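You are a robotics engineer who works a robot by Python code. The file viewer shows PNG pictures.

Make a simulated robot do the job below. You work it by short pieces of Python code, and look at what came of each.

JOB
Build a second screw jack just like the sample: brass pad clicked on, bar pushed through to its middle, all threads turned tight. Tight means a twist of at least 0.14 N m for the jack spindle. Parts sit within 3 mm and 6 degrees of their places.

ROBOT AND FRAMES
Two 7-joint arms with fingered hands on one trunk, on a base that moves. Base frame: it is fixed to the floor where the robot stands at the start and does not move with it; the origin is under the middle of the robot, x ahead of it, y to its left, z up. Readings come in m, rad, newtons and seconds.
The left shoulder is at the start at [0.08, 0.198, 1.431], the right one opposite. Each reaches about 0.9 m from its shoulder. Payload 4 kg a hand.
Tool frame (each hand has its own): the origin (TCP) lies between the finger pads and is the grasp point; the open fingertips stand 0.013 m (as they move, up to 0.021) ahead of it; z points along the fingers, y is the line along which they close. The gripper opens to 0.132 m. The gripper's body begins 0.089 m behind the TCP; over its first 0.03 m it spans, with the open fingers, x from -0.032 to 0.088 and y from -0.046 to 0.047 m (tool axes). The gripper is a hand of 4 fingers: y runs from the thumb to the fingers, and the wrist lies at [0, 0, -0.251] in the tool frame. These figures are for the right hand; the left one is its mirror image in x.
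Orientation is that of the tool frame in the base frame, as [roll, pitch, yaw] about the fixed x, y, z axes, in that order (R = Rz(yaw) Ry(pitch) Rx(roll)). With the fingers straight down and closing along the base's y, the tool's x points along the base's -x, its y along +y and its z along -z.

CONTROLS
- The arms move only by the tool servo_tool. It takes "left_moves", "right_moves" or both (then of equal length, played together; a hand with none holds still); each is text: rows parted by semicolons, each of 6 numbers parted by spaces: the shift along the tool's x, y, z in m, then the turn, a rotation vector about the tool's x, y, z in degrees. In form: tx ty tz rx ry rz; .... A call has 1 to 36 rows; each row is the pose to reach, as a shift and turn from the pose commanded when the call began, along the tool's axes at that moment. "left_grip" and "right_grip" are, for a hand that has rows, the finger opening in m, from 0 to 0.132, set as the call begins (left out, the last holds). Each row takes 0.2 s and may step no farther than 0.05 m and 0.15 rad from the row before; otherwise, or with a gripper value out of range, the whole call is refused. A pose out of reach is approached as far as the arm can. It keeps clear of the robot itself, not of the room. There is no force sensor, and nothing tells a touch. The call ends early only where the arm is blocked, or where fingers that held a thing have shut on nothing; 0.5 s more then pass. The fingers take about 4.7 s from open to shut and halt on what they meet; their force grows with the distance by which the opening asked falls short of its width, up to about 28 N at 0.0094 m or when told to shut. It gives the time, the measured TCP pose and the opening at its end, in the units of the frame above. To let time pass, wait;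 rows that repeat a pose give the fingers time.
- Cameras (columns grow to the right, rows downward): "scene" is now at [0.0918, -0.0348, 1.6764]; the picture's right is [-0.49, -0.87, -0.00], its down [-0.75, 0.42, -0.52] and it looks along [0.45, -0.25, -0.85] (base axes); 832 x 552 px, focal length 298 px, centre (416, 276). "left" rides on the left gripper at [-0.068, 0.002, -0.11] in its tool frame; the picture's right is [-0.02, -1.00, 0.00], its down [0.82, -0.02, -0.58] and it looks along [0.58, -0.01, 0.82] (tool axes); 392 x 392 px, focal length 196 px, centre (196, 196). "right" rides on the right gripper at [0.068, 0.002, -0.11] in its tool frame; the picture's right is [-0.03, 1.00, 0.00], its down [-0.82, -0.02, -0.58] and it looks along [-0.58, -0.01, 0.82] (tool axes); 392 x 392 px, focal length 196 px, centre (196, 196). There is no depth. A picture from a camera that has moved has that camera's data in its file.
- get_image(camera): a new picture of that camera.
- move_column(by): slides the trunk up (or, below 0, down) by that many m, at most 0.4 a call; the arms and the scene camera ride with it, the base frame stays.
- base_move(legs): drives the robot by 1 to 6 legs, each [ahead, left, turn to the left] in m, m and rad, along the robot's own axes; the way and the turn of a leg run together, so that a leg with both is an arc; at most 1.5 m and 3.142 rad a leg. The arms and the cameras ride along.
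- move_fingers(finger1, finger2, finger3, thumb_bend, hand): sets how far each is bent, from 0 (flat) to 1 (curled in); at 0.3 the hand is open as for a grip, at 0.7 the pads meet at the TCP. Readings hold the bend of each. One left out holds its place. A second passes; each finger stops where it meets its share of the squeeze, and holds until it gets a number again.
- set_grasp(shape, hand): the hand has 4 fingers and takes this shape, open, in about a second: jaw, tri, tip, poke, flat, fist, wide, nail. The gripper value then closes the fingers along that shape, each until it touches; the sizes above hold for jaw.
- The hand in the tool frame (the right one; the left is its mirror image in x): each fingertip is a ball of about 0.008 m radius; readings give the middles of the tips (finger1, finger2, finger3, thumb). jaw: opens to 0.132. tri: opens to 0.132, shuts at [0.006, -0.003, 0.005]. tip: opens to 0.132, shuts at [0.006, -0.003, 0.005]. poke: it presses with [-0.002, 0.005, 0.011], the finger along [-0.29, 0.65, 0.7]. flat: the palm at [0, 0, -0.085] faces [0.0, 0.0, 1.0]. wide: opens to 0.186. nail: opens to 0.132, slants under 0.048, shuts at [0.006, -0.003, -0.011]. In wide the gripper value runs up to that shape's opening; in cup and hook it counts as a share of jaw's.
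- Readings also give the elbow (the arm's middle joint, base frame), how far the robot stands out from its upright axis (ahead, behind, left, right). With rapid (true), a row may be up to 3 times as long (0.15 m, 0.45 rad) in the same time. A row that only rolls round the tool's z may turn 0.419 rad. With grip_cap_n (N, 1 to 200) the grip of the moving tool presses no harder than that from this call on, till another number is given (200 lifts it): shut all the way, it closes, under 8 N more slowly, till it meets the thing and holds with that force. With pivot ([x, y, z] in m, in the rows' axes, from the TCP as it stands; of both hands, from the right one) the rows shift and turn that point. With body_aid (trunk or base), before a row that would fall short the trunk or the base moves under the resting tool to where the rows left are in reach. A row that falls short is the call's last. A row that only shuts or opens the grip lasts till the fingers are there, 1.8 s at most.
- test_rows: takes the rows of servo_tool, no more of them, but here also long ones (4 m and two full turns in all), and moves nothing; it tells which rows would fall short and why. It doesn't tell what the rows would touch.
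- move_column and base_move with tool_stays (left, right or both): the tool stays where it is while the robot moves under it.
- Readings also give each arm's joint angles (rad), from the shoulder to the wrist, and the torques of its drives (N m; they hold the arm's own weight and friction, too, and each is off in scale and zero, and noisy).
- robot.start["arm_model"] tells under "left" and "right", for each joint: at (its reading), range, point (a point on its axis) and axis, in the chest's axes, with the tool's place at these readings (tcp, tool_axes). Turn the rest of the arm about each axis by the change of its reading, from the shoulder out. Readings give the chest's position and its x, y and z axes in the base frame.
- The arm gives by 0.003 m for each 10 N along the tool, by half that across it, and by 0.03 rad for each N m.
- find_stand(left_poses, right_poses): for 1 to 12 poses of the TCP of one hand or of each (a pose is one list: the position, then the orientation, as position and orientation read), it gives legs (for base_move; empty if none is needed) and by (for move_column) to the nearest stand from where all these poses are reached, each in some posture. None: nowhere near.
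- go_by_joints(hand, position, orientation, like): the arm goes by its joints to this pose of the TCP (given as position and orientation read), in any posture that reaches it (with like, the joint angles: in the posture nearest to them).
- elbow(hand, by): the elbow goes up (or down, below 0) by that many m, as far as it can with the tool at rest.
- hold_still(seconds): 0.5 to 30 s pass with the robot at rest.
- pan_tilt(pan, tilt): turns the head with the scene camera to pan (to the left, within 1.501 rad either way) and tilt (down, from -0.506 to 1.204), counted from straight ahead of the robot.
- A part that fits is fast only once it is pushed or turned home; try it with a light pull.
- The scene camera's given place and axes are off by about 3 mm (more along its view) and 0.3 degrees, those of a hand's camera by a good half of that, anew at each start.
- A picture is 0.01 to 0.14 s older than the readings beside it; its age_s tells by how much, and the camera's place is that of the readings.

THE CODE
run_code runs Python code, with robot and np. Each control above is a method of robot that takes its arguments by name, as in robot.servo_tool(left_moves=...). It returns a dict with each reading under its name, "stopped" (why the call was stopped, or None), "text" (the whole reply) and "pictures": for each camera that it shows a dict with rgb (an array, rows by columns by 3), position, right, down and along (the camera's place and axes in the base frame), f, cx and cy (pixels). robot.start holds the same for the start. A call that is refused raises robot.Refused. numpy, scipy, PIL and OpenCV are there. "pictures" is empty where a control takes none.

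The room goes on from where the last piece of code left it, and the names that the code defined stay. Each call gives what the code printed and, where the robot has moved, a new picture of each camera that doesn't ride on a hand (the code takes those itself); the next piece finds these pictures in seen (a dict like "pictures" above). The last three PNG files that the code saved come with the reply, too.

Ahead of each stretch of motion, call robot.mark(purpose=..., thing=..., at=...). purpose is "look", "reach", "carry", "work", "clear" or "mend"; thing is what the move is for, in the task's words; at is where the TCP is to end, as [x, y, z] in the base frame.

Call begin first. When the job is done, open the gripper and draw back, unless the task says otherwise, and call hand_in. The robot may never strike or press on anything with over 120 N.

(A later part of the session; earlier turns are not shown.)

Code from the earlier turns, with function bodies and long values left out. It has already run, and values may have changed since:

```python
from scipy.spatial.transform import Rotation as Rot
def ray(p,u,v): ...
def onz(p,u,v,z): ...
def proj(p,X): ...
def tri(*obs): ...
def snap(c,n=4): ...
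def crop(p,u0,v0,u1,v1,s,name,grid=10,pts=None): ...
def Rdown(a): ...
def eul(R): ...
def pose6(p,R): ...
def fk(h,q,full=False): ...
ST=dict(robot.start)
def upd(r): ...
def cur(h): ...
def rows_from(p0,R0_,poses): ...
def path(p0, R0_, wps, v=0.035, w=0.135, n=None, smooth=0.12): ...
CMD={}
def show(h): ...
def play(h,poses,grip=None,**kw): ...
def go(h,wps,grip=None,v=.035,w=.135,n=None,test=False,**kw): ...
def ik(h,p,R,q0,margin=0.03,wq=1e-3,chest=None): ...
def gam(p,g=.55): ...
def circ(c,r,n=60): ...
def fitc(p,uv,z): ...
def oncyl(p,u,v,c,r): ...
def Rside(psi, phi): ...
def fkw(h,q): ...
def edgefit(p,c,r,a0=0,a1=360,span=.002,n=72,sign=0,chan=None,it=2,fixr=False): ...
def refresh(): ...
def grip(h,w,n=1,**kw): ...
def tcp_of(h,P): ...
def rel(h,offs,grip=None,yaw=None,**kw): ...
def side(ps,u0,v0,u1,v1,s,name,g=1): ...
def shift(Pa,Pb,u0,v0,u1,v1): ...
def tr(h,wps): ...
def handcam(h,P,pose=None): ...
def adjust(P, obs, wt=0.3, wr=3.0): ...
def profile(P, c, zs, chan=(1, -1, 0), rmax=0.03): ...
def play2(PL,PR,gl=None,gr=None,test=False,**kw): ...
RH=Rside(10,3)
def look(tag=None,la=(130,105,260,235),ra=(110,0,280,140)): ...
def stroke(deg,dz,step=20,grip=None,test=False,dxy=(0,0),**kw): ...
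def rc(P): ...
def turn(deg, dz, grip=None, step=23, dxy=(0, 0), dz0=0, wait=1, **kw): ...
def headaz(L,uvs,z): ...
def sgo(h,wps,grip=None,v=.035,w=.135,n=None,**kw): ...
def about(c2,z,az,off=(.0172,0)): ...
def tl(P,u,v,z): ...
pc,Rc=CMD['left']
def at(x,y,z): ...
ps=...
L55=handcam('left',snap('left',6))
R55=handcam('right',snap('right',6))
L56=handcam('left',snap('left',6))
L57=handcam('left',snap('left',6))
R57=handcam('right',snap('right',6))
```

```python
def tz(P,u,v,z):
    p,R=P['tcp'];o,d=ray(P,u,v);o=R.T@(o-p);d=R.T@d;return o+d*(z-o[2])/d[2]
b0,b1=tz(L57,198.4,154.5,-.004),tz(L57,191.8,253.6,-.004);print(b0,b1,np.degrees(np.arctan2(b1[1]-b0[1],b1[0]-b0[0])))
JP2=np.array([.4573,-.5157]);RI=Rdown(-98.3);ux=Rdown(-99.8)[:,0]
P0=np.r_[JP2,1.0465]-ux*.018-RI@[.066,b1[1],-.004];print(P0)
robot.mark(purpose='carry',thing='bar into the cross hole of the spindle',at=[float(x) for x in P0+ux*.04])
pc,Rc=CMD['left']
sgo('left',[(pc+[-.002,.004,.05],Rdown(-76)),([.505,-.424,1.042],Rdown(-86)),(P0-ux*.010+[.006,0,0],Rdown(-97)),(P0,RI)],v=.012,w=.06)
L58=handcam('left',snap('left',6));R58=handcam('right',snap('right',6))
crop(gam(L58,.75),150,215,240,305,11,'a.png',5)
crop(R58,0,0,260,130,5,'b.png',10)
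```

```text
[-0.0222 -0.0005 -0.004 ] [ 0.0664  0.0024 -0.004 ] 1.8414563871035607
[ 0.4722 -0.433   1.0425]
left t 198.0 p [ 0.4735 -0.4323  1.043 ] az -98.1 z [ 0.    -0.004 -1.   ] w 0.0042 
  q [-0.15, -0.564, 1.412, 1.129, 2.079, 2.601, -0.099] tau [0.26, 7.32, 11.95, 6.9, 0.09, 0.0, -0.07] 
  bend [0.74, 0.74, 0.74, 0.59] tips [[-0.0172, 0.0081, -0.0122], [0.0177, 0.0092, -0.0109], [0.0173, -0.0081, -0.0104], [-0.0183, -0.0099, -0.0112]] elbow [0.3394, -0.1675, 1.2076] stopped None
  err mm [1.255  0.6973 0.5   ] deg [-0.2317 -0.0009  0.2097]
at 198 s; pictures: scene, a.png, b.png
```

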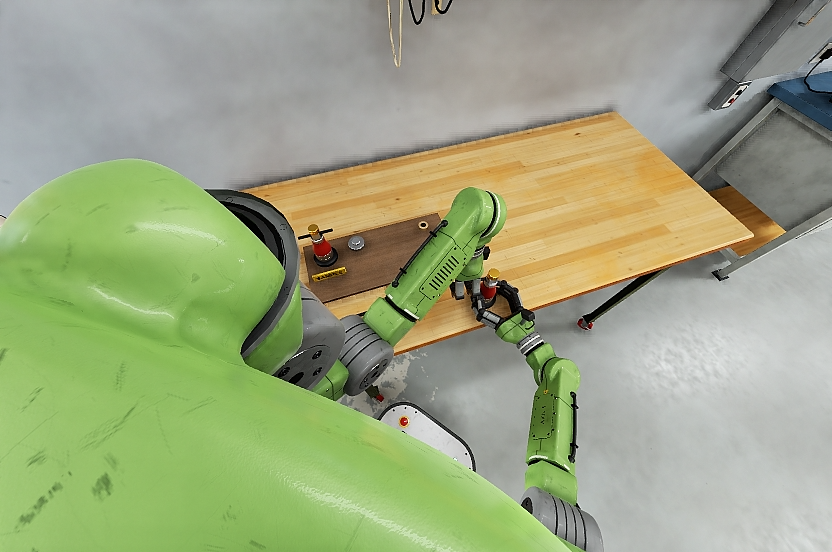

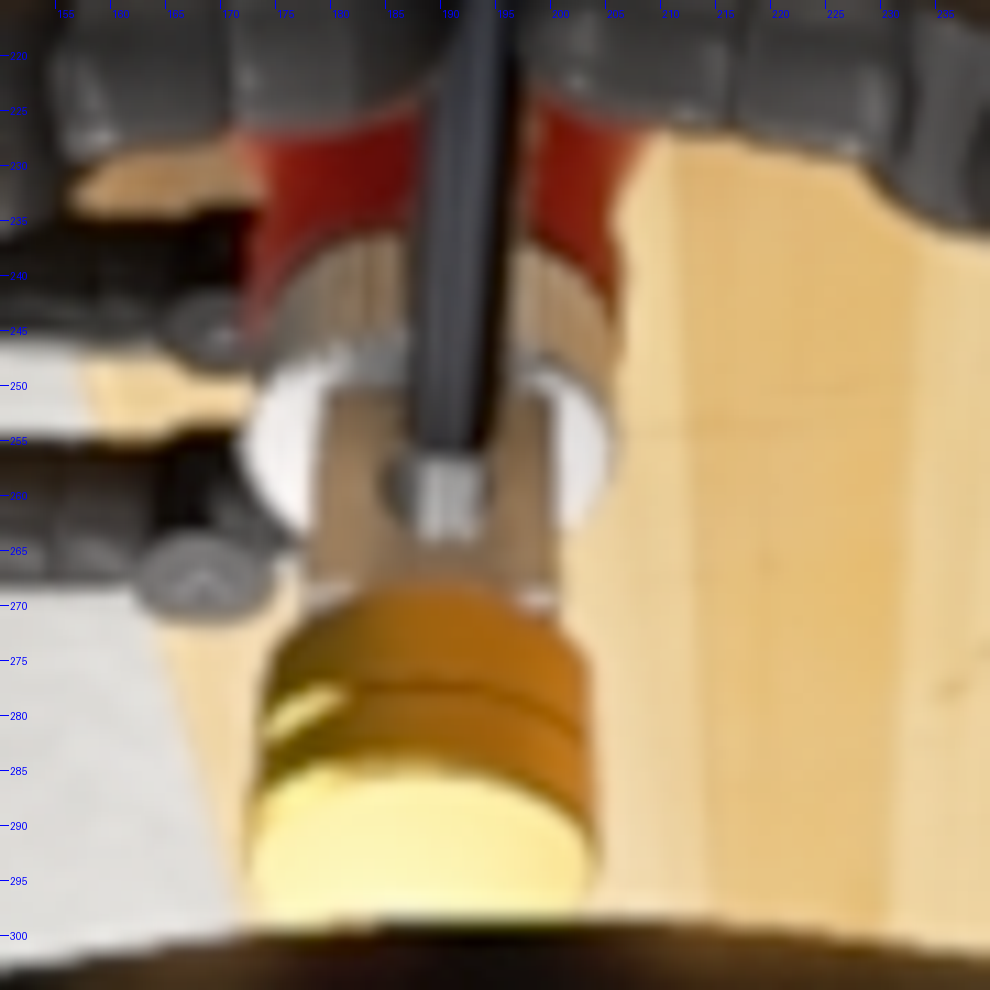

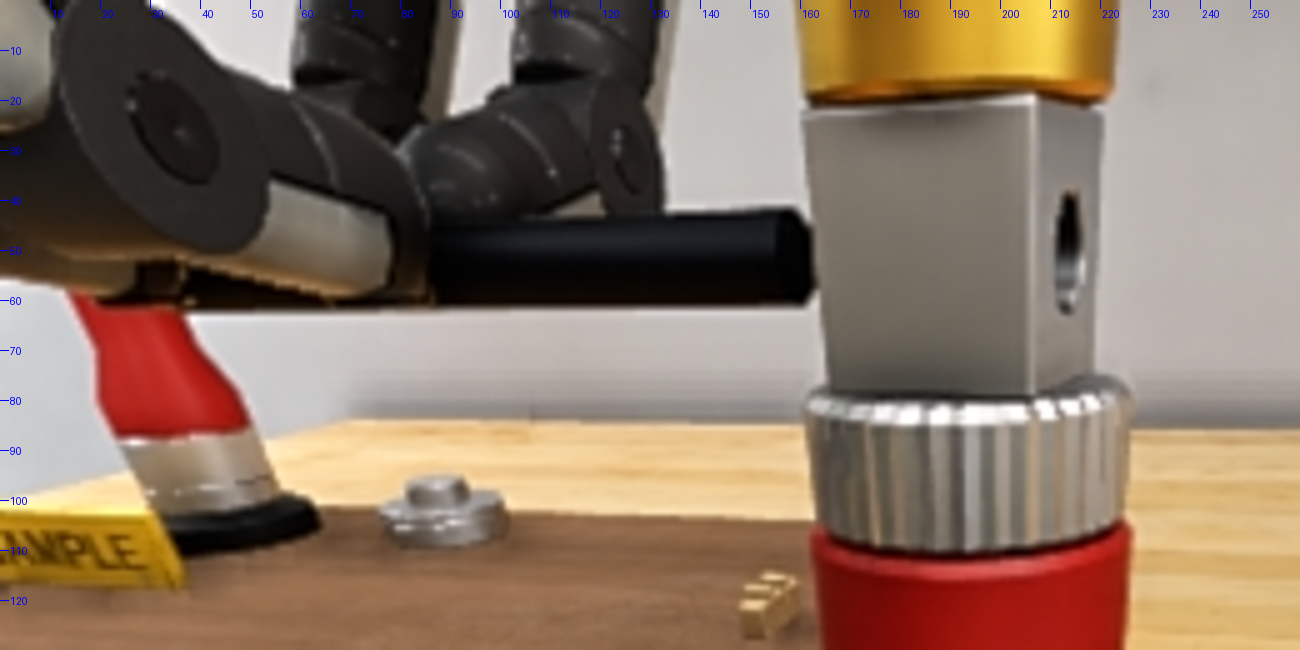

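```python
RP=(np.r_[JP2,.976]-RH[:,2]*.0040,Rot.from_euler('xyz',ST['right_orientation']).as_matrix())
def onplane(P,u,v,ux=ux,c=JP2):
    n=np.array([-ux[1],ux[0],0]);o,d=ray(P,u,v);X=o+d*((np.r_[c,0]-o)@n)/(d@n);return np.array([(X-np.r_[c,0])@ux,X[2]])
P=rc(R58)
def vedges(P,u,v0,v1):
    g=P['rgb'][v0:v1,u-1:u+2].astype(float).mean((1,2));d=np.diff(g);out=[]
    for i in(np.argmin(d),np.argmax(d)):
        w=np.abs(d[i-1:i+2]);out.append(v0+1+(w@np.arange(i-1,i+2))/w.sum())
    return out
print('hole',onplane(P,213.8,50.1),onplane(P,214.3,37.7),onplane(P,213.3,62.4))
for u in(136,145,154):
    a,b=vedges(P,u,34,68);print(u,a,b,(onplane(P,u+.5,a)+onplane(P,u+.5,b))/2,onplane(P,u+.5,a)[1]-onplane(P,u+.5,b)[1])
for u in(50,100,120,145):print('bottom',onplane(P,u+.5,vedges(P,u,54,68)[1]))
print('hole in tool',tz(L58,189.7,259.6,-.0038),'tip',tz(L58,190.8,253.4,-.0038),'mid',tz(L58,192.3,230,-.0038))
a,b=tz(L58,179.6,250.2,.0062),tz(L58,200.3,250.8,.0062);print(a,b,np.degrees(np.arctan2(b[0]-a[0],a[1]-b[1])))
side([L57,L58],170,140,220,270,8,'a.png',.75)
```

```text
hole [0.0102 1.047 ] [0.0103 1.0513] [0.0101 1.0426]
136 42.388075880758805 61.597989949748744 [-0.0298  1.0469] 0.0076996229529586735
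145 42.2699642431466 61.58432708688245 [-0.0246  1.0468] 0.007627696007945106
154 41.44402985074627 61.53959131545338 [-0.0196  1.0469] 0.007805960933327416
bottom [-0.0919  1.0427]
bottom [-0.0539  1.043 ]
bottom [-0.0407  1.043 ]
bottom [-0.0255  1.043 ]
hole in tool [ 0.0747  0.0041 -0.0038] tip [ 0.0664  0.0032 -0.0038] mid [ 0.0389  0.0023 -0.0038]
[0.0748 0.0135 0.0062] [ 0.0752 -0.0052  0.0062] 1.2214285475698803
at 198 s; pictures: a.png
```

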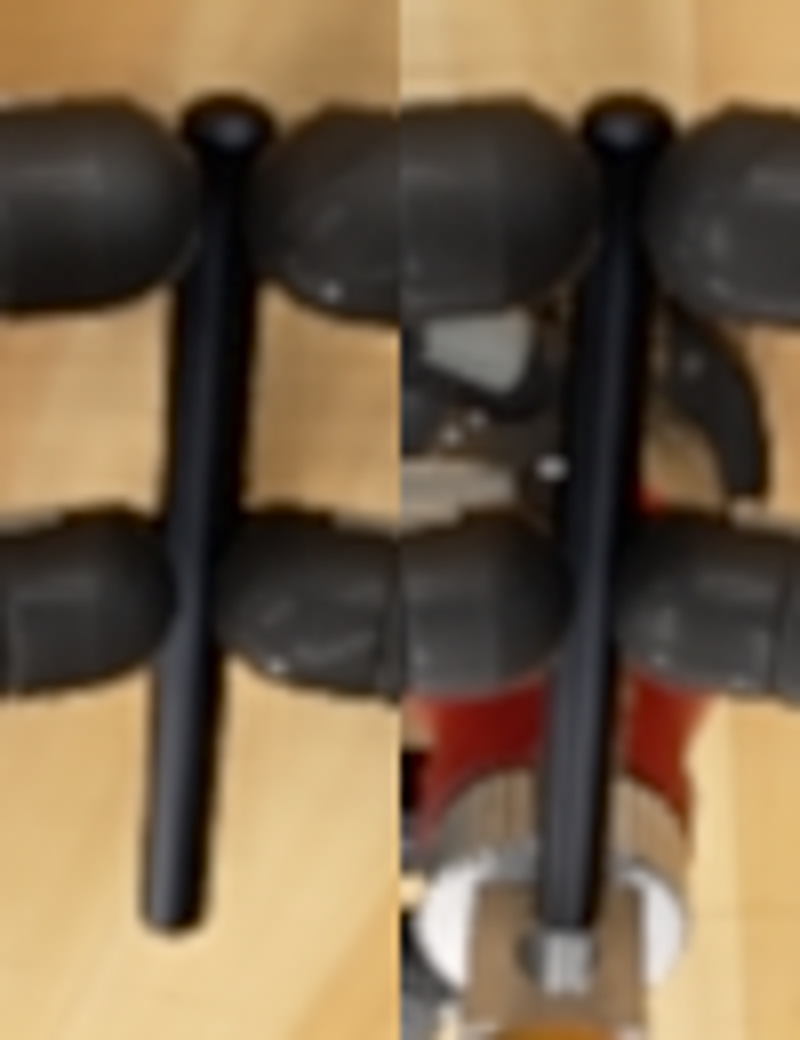

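```python
pc,Rc=CMD['left'];ud=Rc@np.array([1,.03,0]);ud/=np.linalg.norm(ud);lat=Rc@[0,.0007,0]
rel('left',[lat+ud*s for s in(.002,.005,.007,.009,.0115,.014,.016)])
L59,R59=look(la=(150,140,240,305),ra=(0,0,290,130))
```

```text
left t 200.1 p [ 0.4706 -0.4477  1.042 ] az -98.1 z [ 0.    -0.004 -1.   ] w 0.0043 
  q [-0.178, -0.496, 1.381, 1.093, 2.08, 2.597, -0.068] tau [-0.62, 8.17, 12.47, 6.57, 0.11, -0.01, -0.09] 
  bend [0.74, 0.74, 0.74, 0.59] tips [[-0.0172, 0.0081, -0.0122], [0.0177, 0.0092, -0.0109], [0.0173, -0.0081, -0.0104], [-0.0183, -0.0099, -0.0112]] elbow [0.3452, -0.1786, 1.2066] stopped None
  err mm [ 1.8311  0.9523 -0.5   ] deg [-0.2317 -0.0009  0.2097]
at 200 s; pictures: scene, a.png, b.png
```

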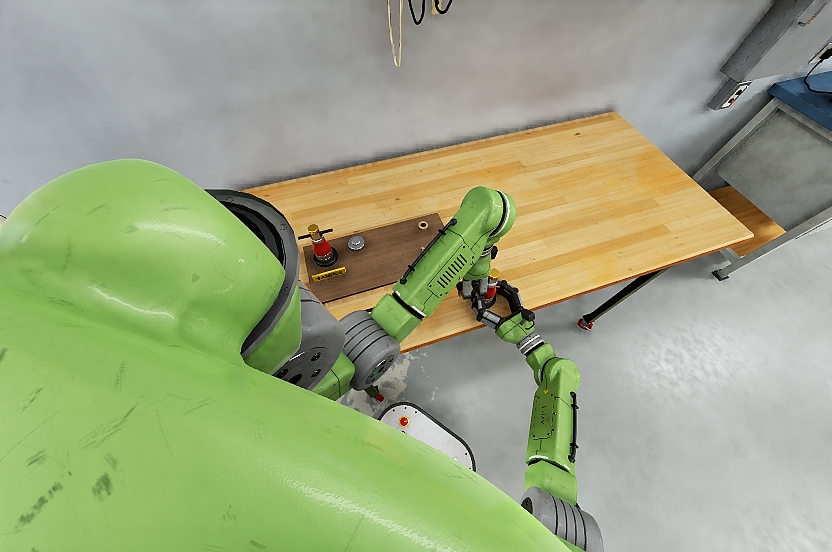

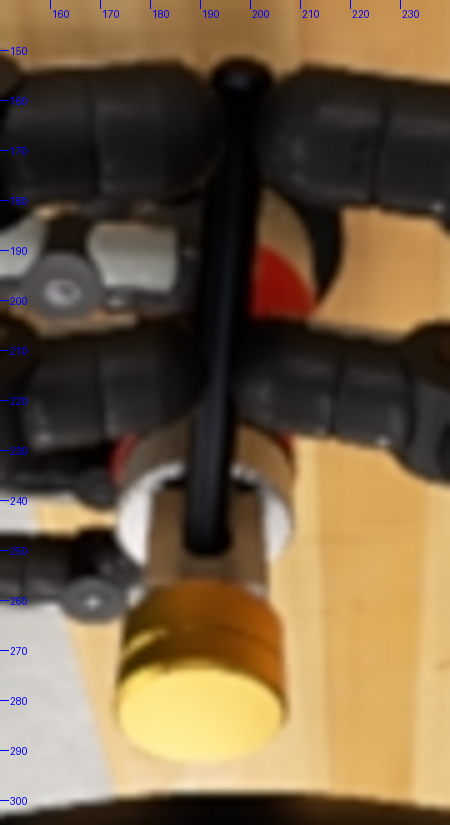

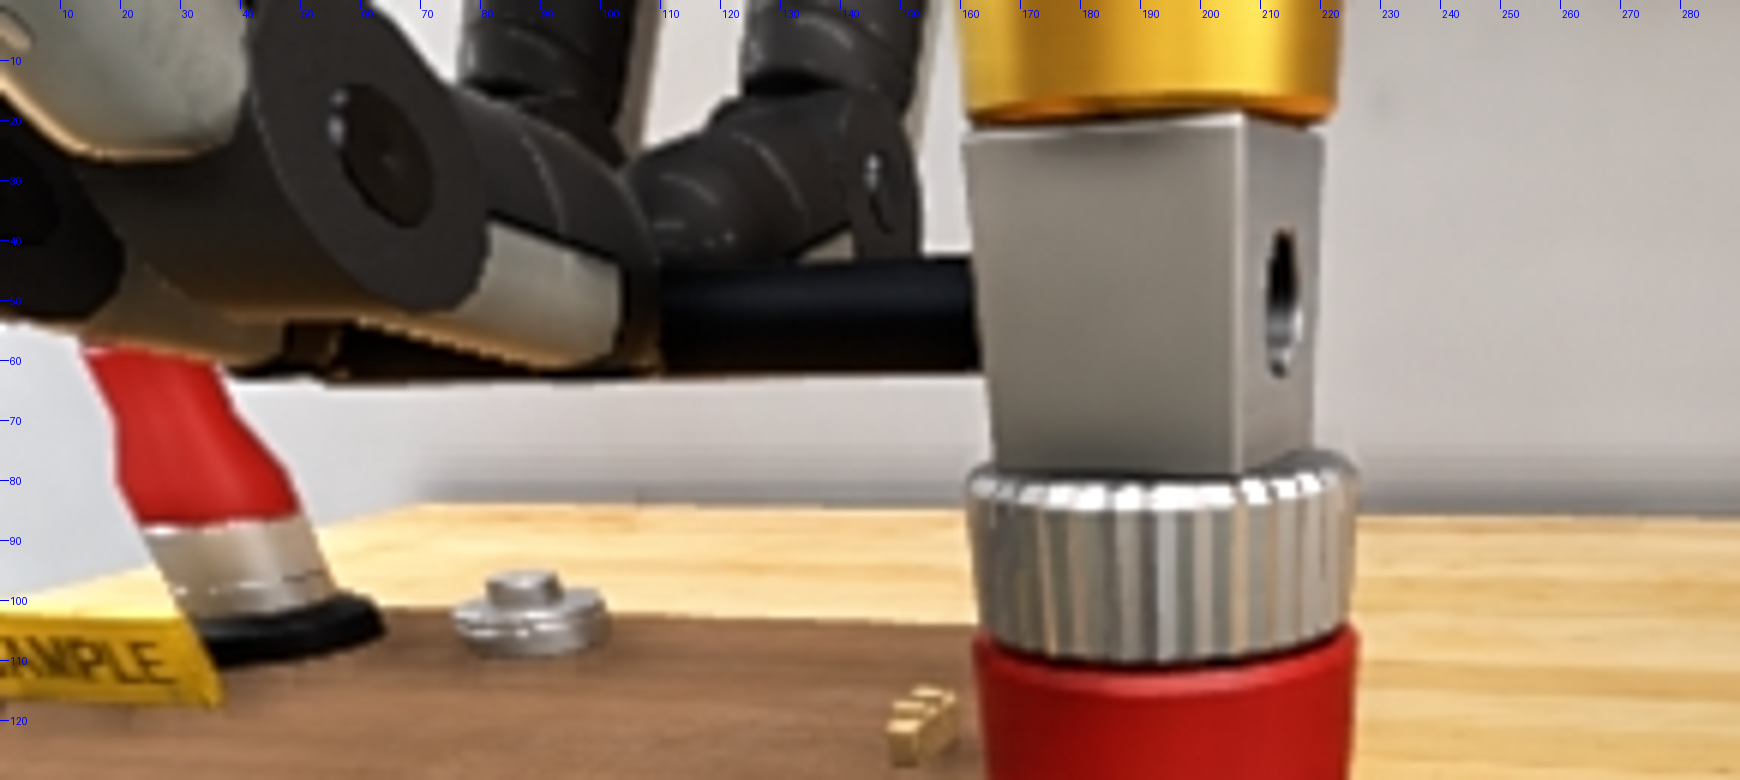

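```python
robot.mark(purpose='work',thing='push the bar through the spindle to its middle',at=[.464,-.475,1.0425])
rel('left',[ud*s+[0,0,.0004] for s in(.003,.007,.012,.017,.022,.0255,.0275)])
L60,R60=look(la=(150,130,240,305),ra=(0,0,330,130))
```

```text
left t 202.0 p [ 0.4628 -0.4746  1.0427] az -98.6 z [-0.0007 -0.0009 -1.    ] w 0.004 
  q [-0.218, -0.382, 1.332, 1.023, 2.082, 2.595, -0.031] tau [-0.87, 9.72, 12.4, 6.09, 0.15, 0.11, -0.06] 
  bend [0.74, 0.74, 0.74, 0.59] tips [[-0.018, 0.009, -0.0106], [0.0177, 0.0092, -0.0109], [0.0172, -0.0098, -0.0108], [-0.0183, -0.0099, -0.0112]] elbow [0.3508, -0.2026, 1.2096] stopped None
  err mm [-1.1849  1.133  -0.2   ] deg [-0.0517  0.042  -0.3061]
at 202 s; pictures: scene, a.png, b.png
```

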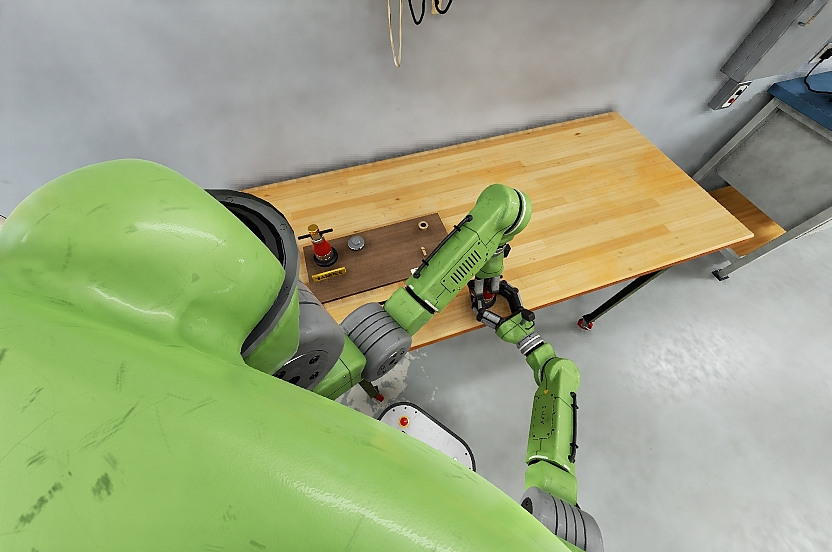

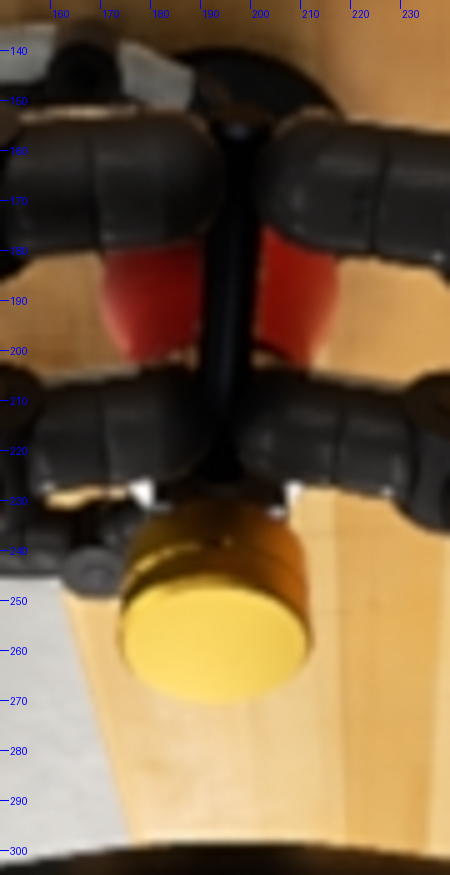

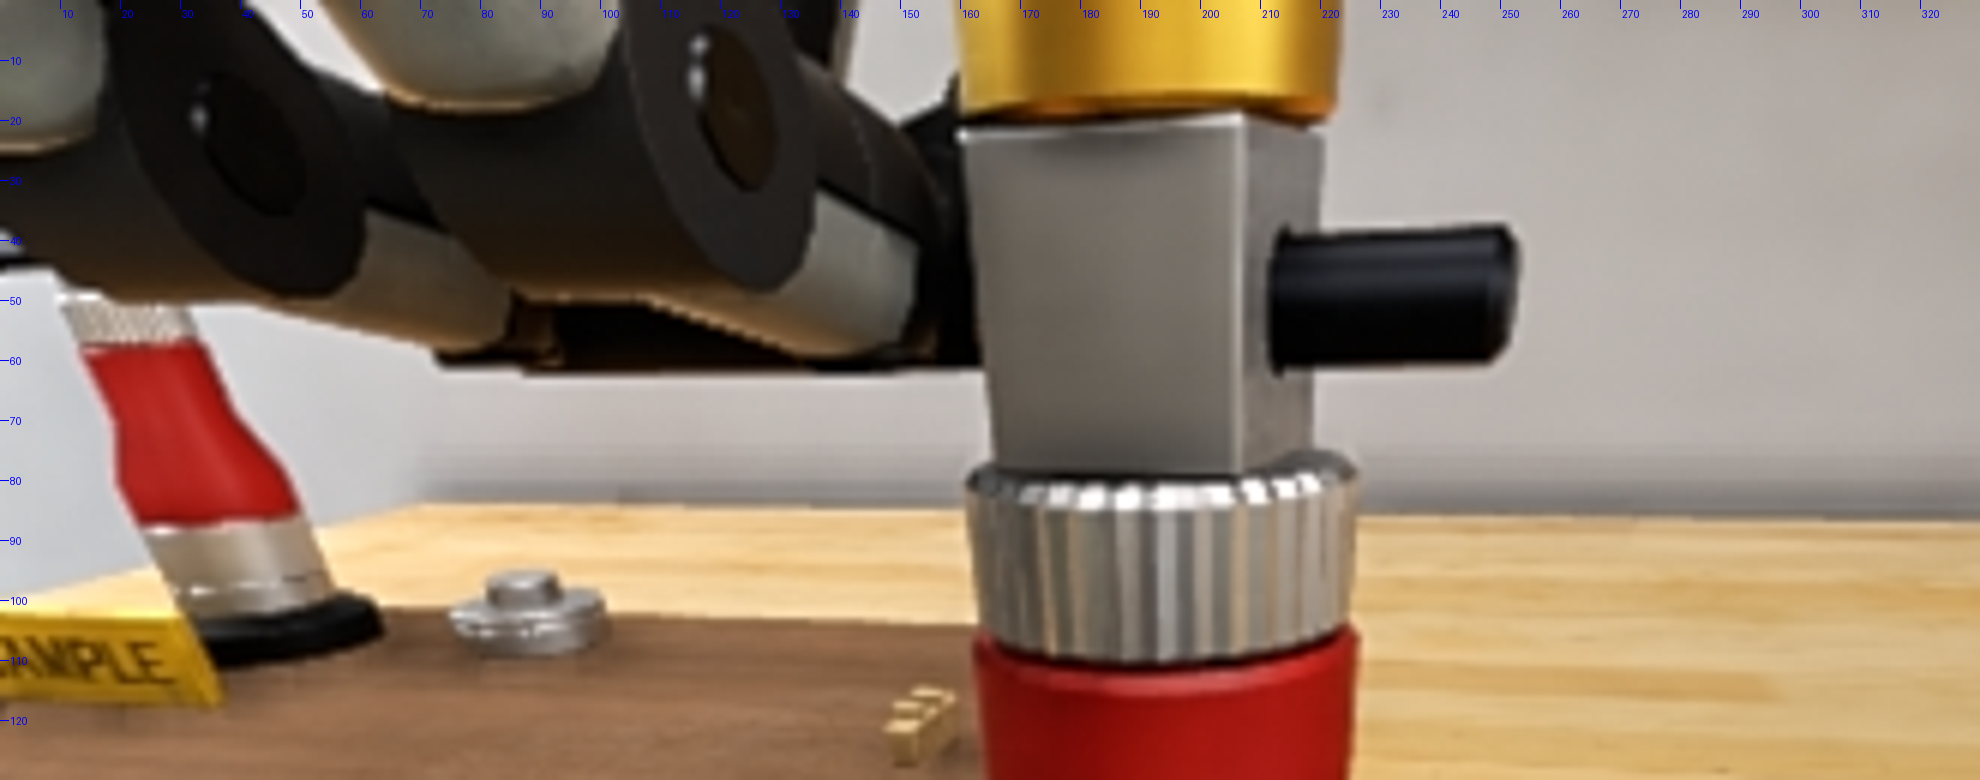

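```python
import inspect
print(ud,ux,JP2)
show('left');show('right')
print(CMD)
L,R=look()
```

```text
[-0.174  -0.9848  0.    ] [-0.1702 -0.9854  0.    ] [ 0.4573 -0.5157]
left t 202.0 p [ 0.4628 -0.4746  1.0427] az -98.6 z [-0.0007 -0.0009 -1.    ] w 0.004 
  q [-0.218, -0.382, 1.332, 1.023, 2.082, 2.595, -0.031] tau [-0.87, 9.72, 12.4, 6.09, 0.15, 0.11, -0.06] 
  bend [0.74, 0.74, 0.74, 0.59] tips [[-0.018, 0.009, -0.0106], [0.0177, 0.0092, -0.0109], [0.0172, -0.0098, -0.0108], [-0.0183, -0.0099, -0.0112]] elbow [0.3508, -0.2026, 1.2096] stopped None
right t 202.0 p [ 0.4553 -0.5141  0.9801] az 13.9 z [ 0.9822  0.1821 -0.0457] w 0.0417 
  q [-0.168, -0.316, 0.604, 0.958, 2.054, -1.162, -0.045] tau [2.1, 7.7, 6.82, 5.19, 0.39, 0.99, -0.07] 
  bend [0.6, 0.59, 0.58, 0.57] tips [[0.0184, 0.0251, 0.0047], [-0.0184, 0.0277, 0.0037], [-0.0182, -0.0285, 0.0046], [0.017, -0.0272, 0.0039]] elbow [0.0118, -0.3648, 1.1214] stopped None
{'left': (array([ 0.464 , -0.4757,  1.0429]), array([[-0.1444, -0.9895,  0.    ],
       [-0.9895,  0.1444,  0.    ],
       [ 0.    ,  0.    , -1.    ]])), 'right': (array([ 0.4536, -0.5151,  0.9803]), array([[ 0.0515,  0.1736,  0.9835],
       [ 0.0091, -0.9848,  0.1734],
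       [ 0.9986,  0.    , -0.0523]]))}
at 202 s; pictures: a.png, b.png
```

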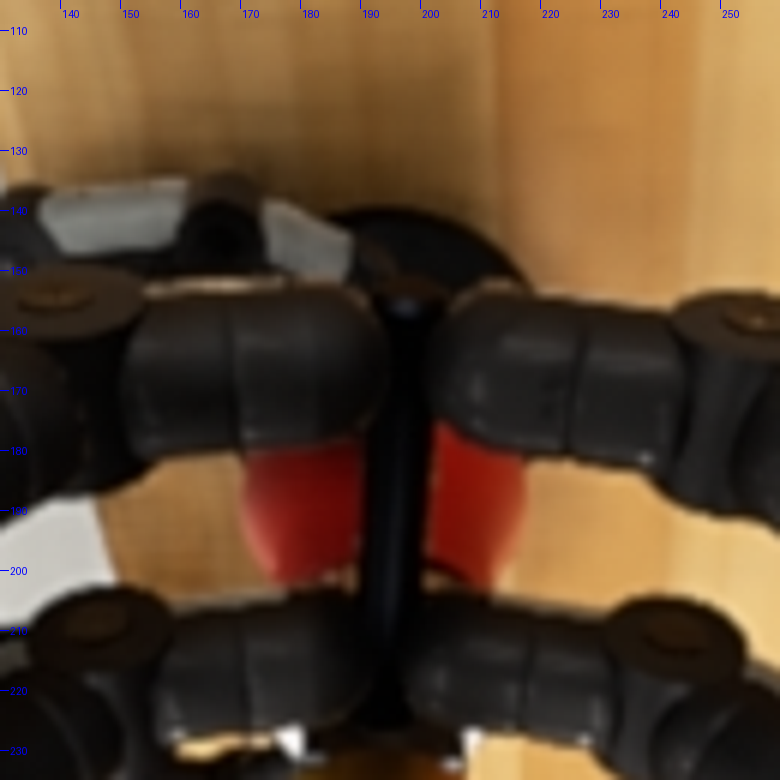

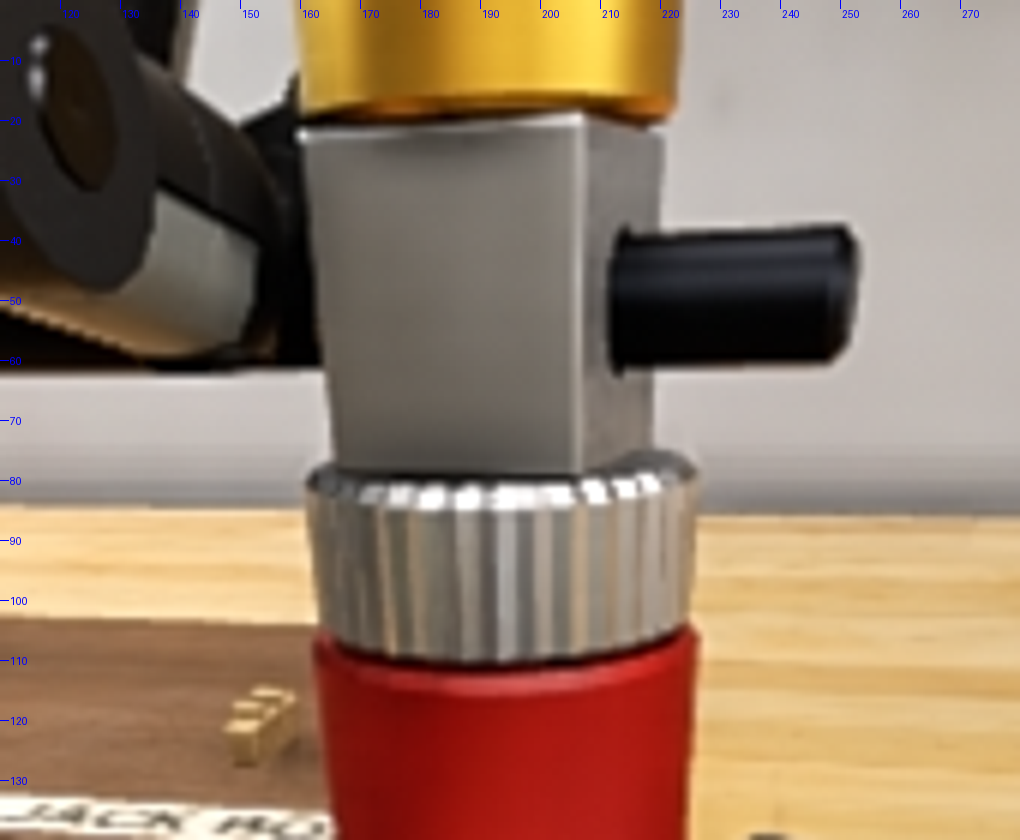

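```python
crop(R,0,0,392,392,3,'a.png',20)
crop(L,0,0,392,392,3,'b.png',20)
S=snap('scene',3);crop(S,250,120,650,450,3,'c.png',20)
P=rc(R)
for uv in [(251,49),(212,49),(160,49),(207,49)]: print(uv,onplane(P,*uv))
```

```text
(251, 49) [0.0262 1.0471]
(212, 49) [0.0093 1.0474]
(160, 49) [-0.0164  1.0479]
(207, 49) [0.007  1.0475]
at 202 s; pictures: a.png, b.png, c.png
```

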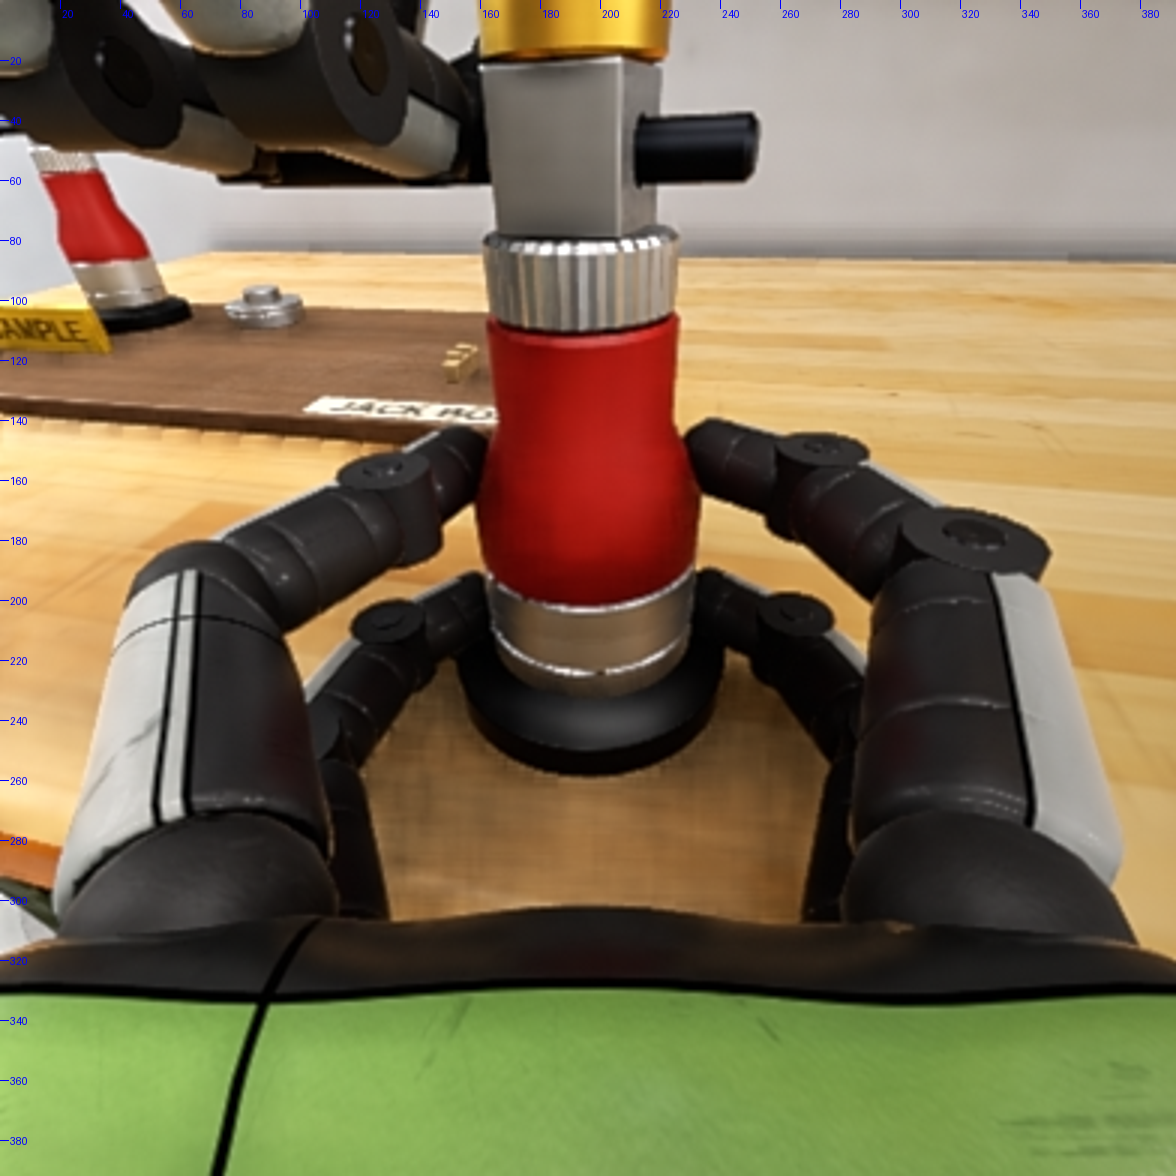

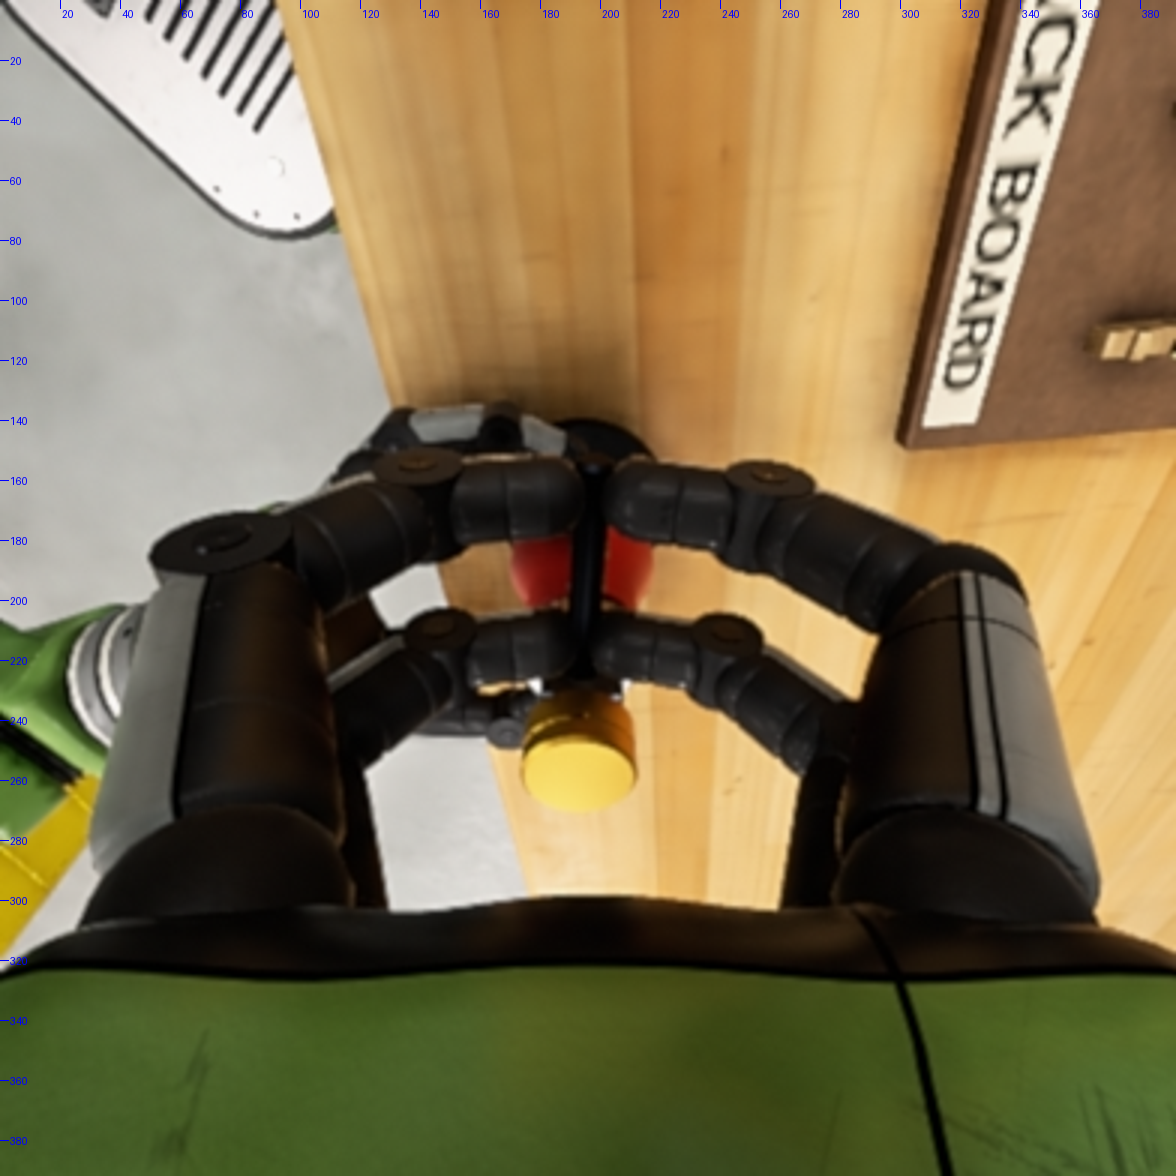

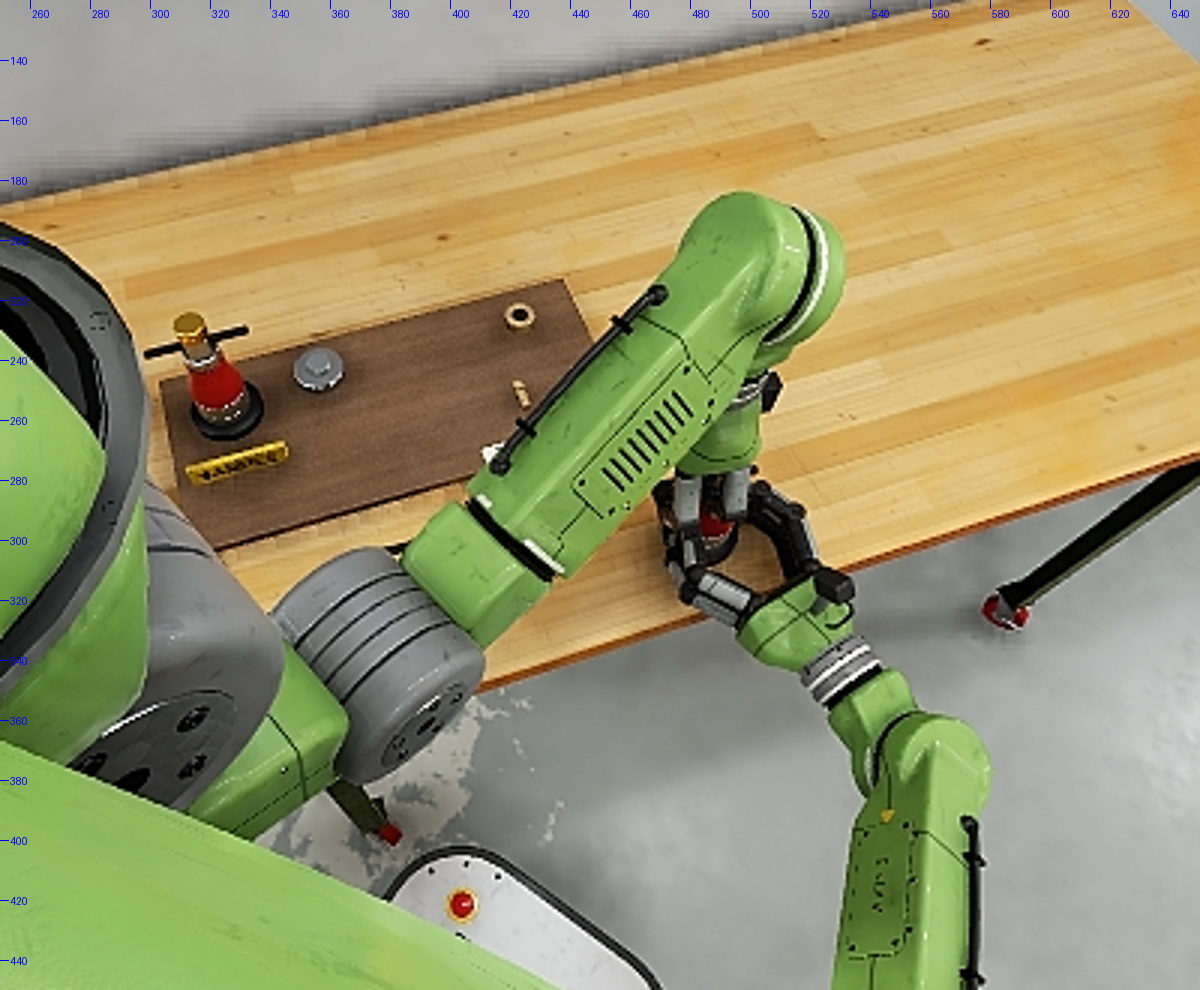

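```python
pc=CMD['left'][0]
robot.mark(purpose='reach',thing='bar',at=list(map(float,pc-0.024*ud)))
r=rel('left',[[0,0,0],-0.004*ud,-0.012*ud,-0.020*ud,-0.024*ud],grip=0.018,grip_cap_n=5)
L,R=look(ra=(0,0,310,140));L61,R61=L,R
```

```text
left t 204.4 p [ 0.4685 -0.4509  1.043 ] az -98.6 z [-0.0007 -0.0009 -1.    ] w 0.0165 
  q [-0.183, -0.482, 1.375, 1.084, 2.077, 2.602, -0.073] tau [-0.51, 8.87, 12.53, 6.27, -0.06, 0.06, -0.03] 
  bend [0.7, 0.7, 0.7, 0.55] tips [[-0.0181, 0.0171, -0.0109], [0.0179, 0.017, -0.0104], [0.0178, -0.0172, -0.0114], [-0.0182, -0.0168, -0.0112]] elbow [0.3433, -0.1854, 1.2101] stopped None
  err mm [0.3399 1.1989 0.1   ] deg [-0.0517  0.042  -0.3061]
at 204 s; pictures: scene, a.png, b.png
```

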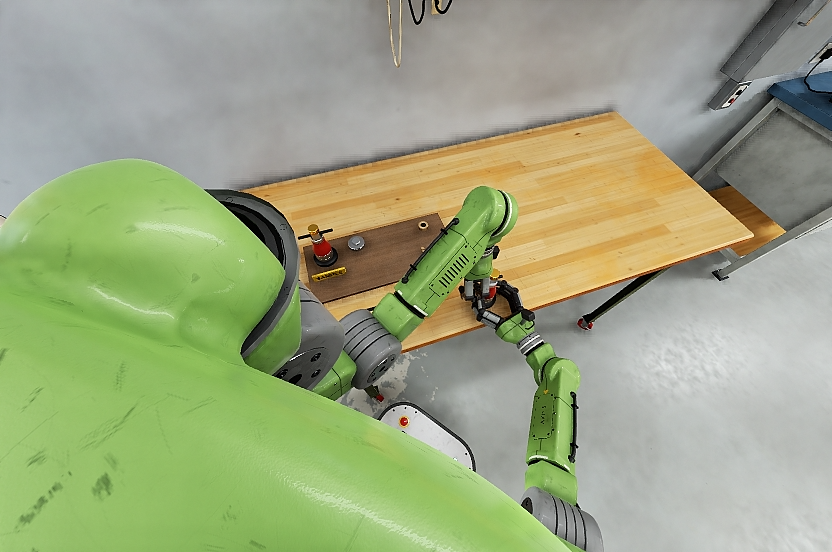

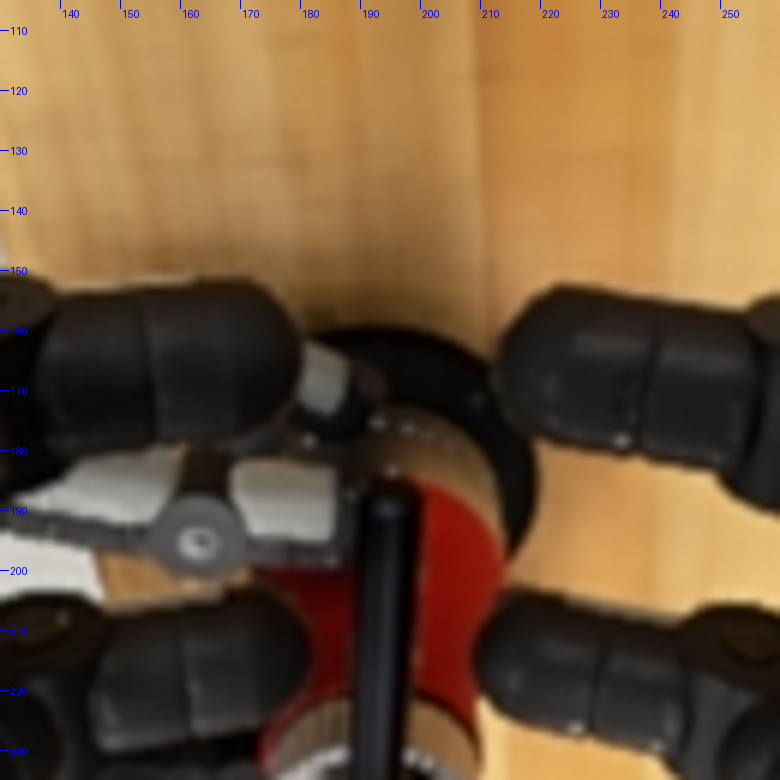

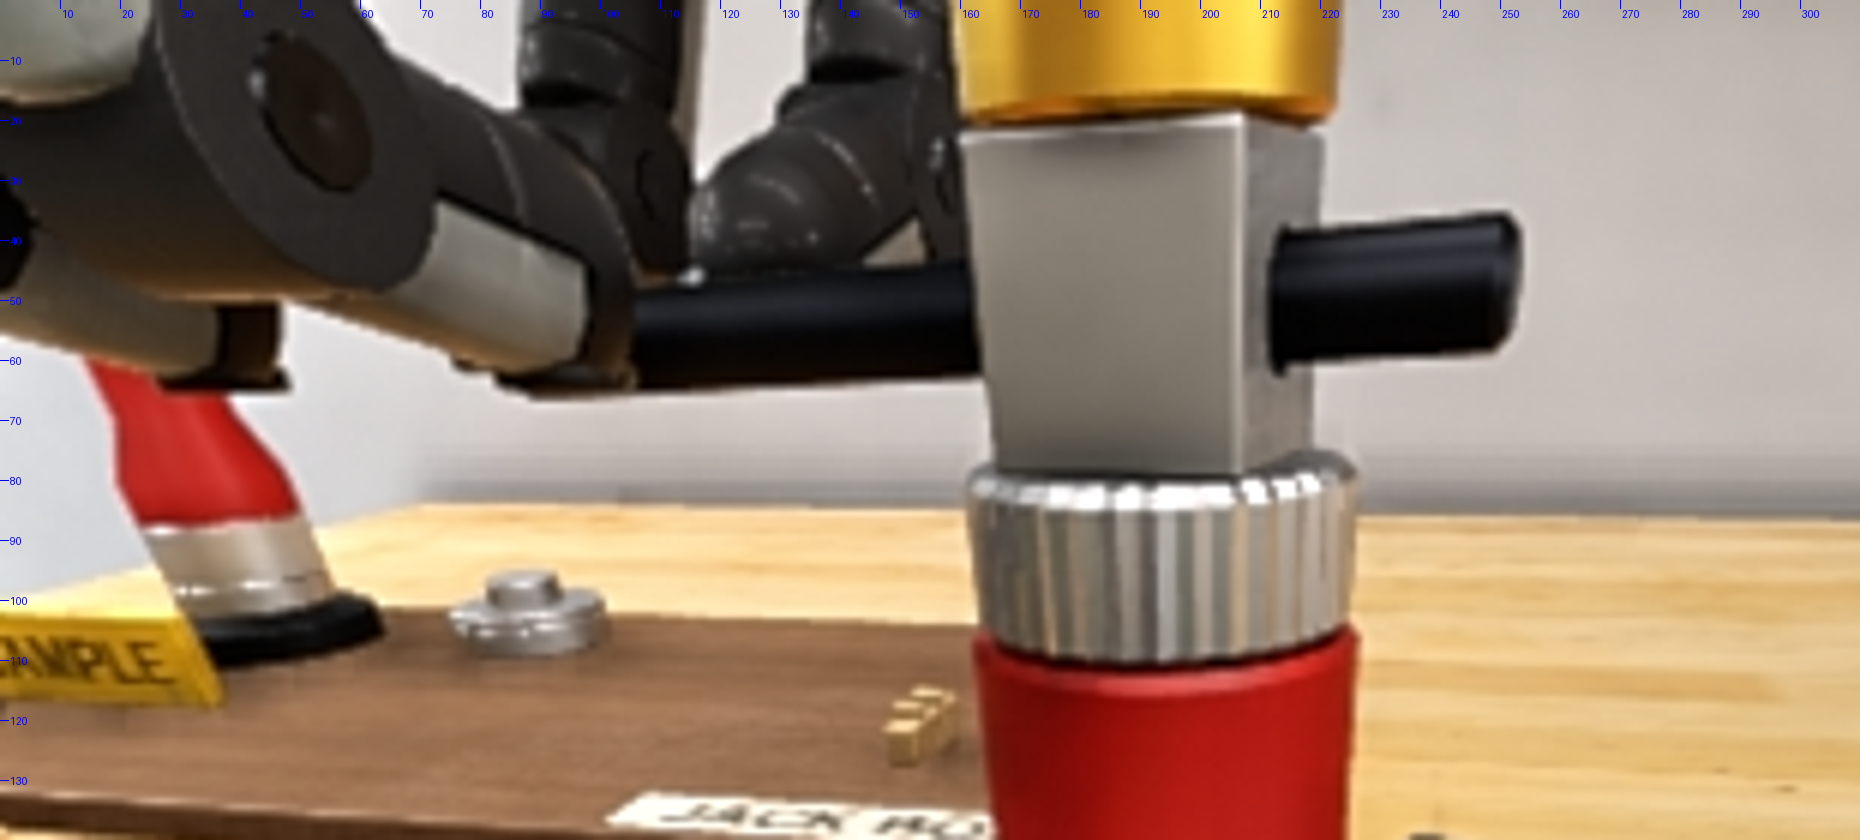

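```python
pc=CMD['left'][0]
robot.mark(purpose='work',thing='bar',at=list(map(float,pc+0.020*ud)))
r=rel('left',[[0,0,-0.0006]],grip=0.0,grip_cap_n=5)
L,R=look(ra=(0,0,310,140));L62,R62=L,R
```

```text
left t 205.7 p [ 0.4682 -0.451   1.0432] az -98.7 z [-0.0007 -0.0009 -1.    ] w 0.0004 
  q [-0.183, -0.482, 1.375, 1.084, 2.077, 2.602, -0.073] tau [-0.6, 8.16, 12.28, 6.32, -0.03, -0.08, -0.1] 
  bend [0.76, 0.74, 0.74, 0.86] tips [[-0.0183, 0.006, -0.0109], [0.0182, 0.0095, -0.0114], [0.0175, -0.009, -0.0103], [-0.0177, -0.007, -0.0112]] elbow [0.3433, -0.1854, 1.2101] stopped None
  err mm [0.0399 1.0989 0.9   ] deg [-0.0517  0.042  -0.3633]
at 206 s; pictures: scene, a.png, b.png
```

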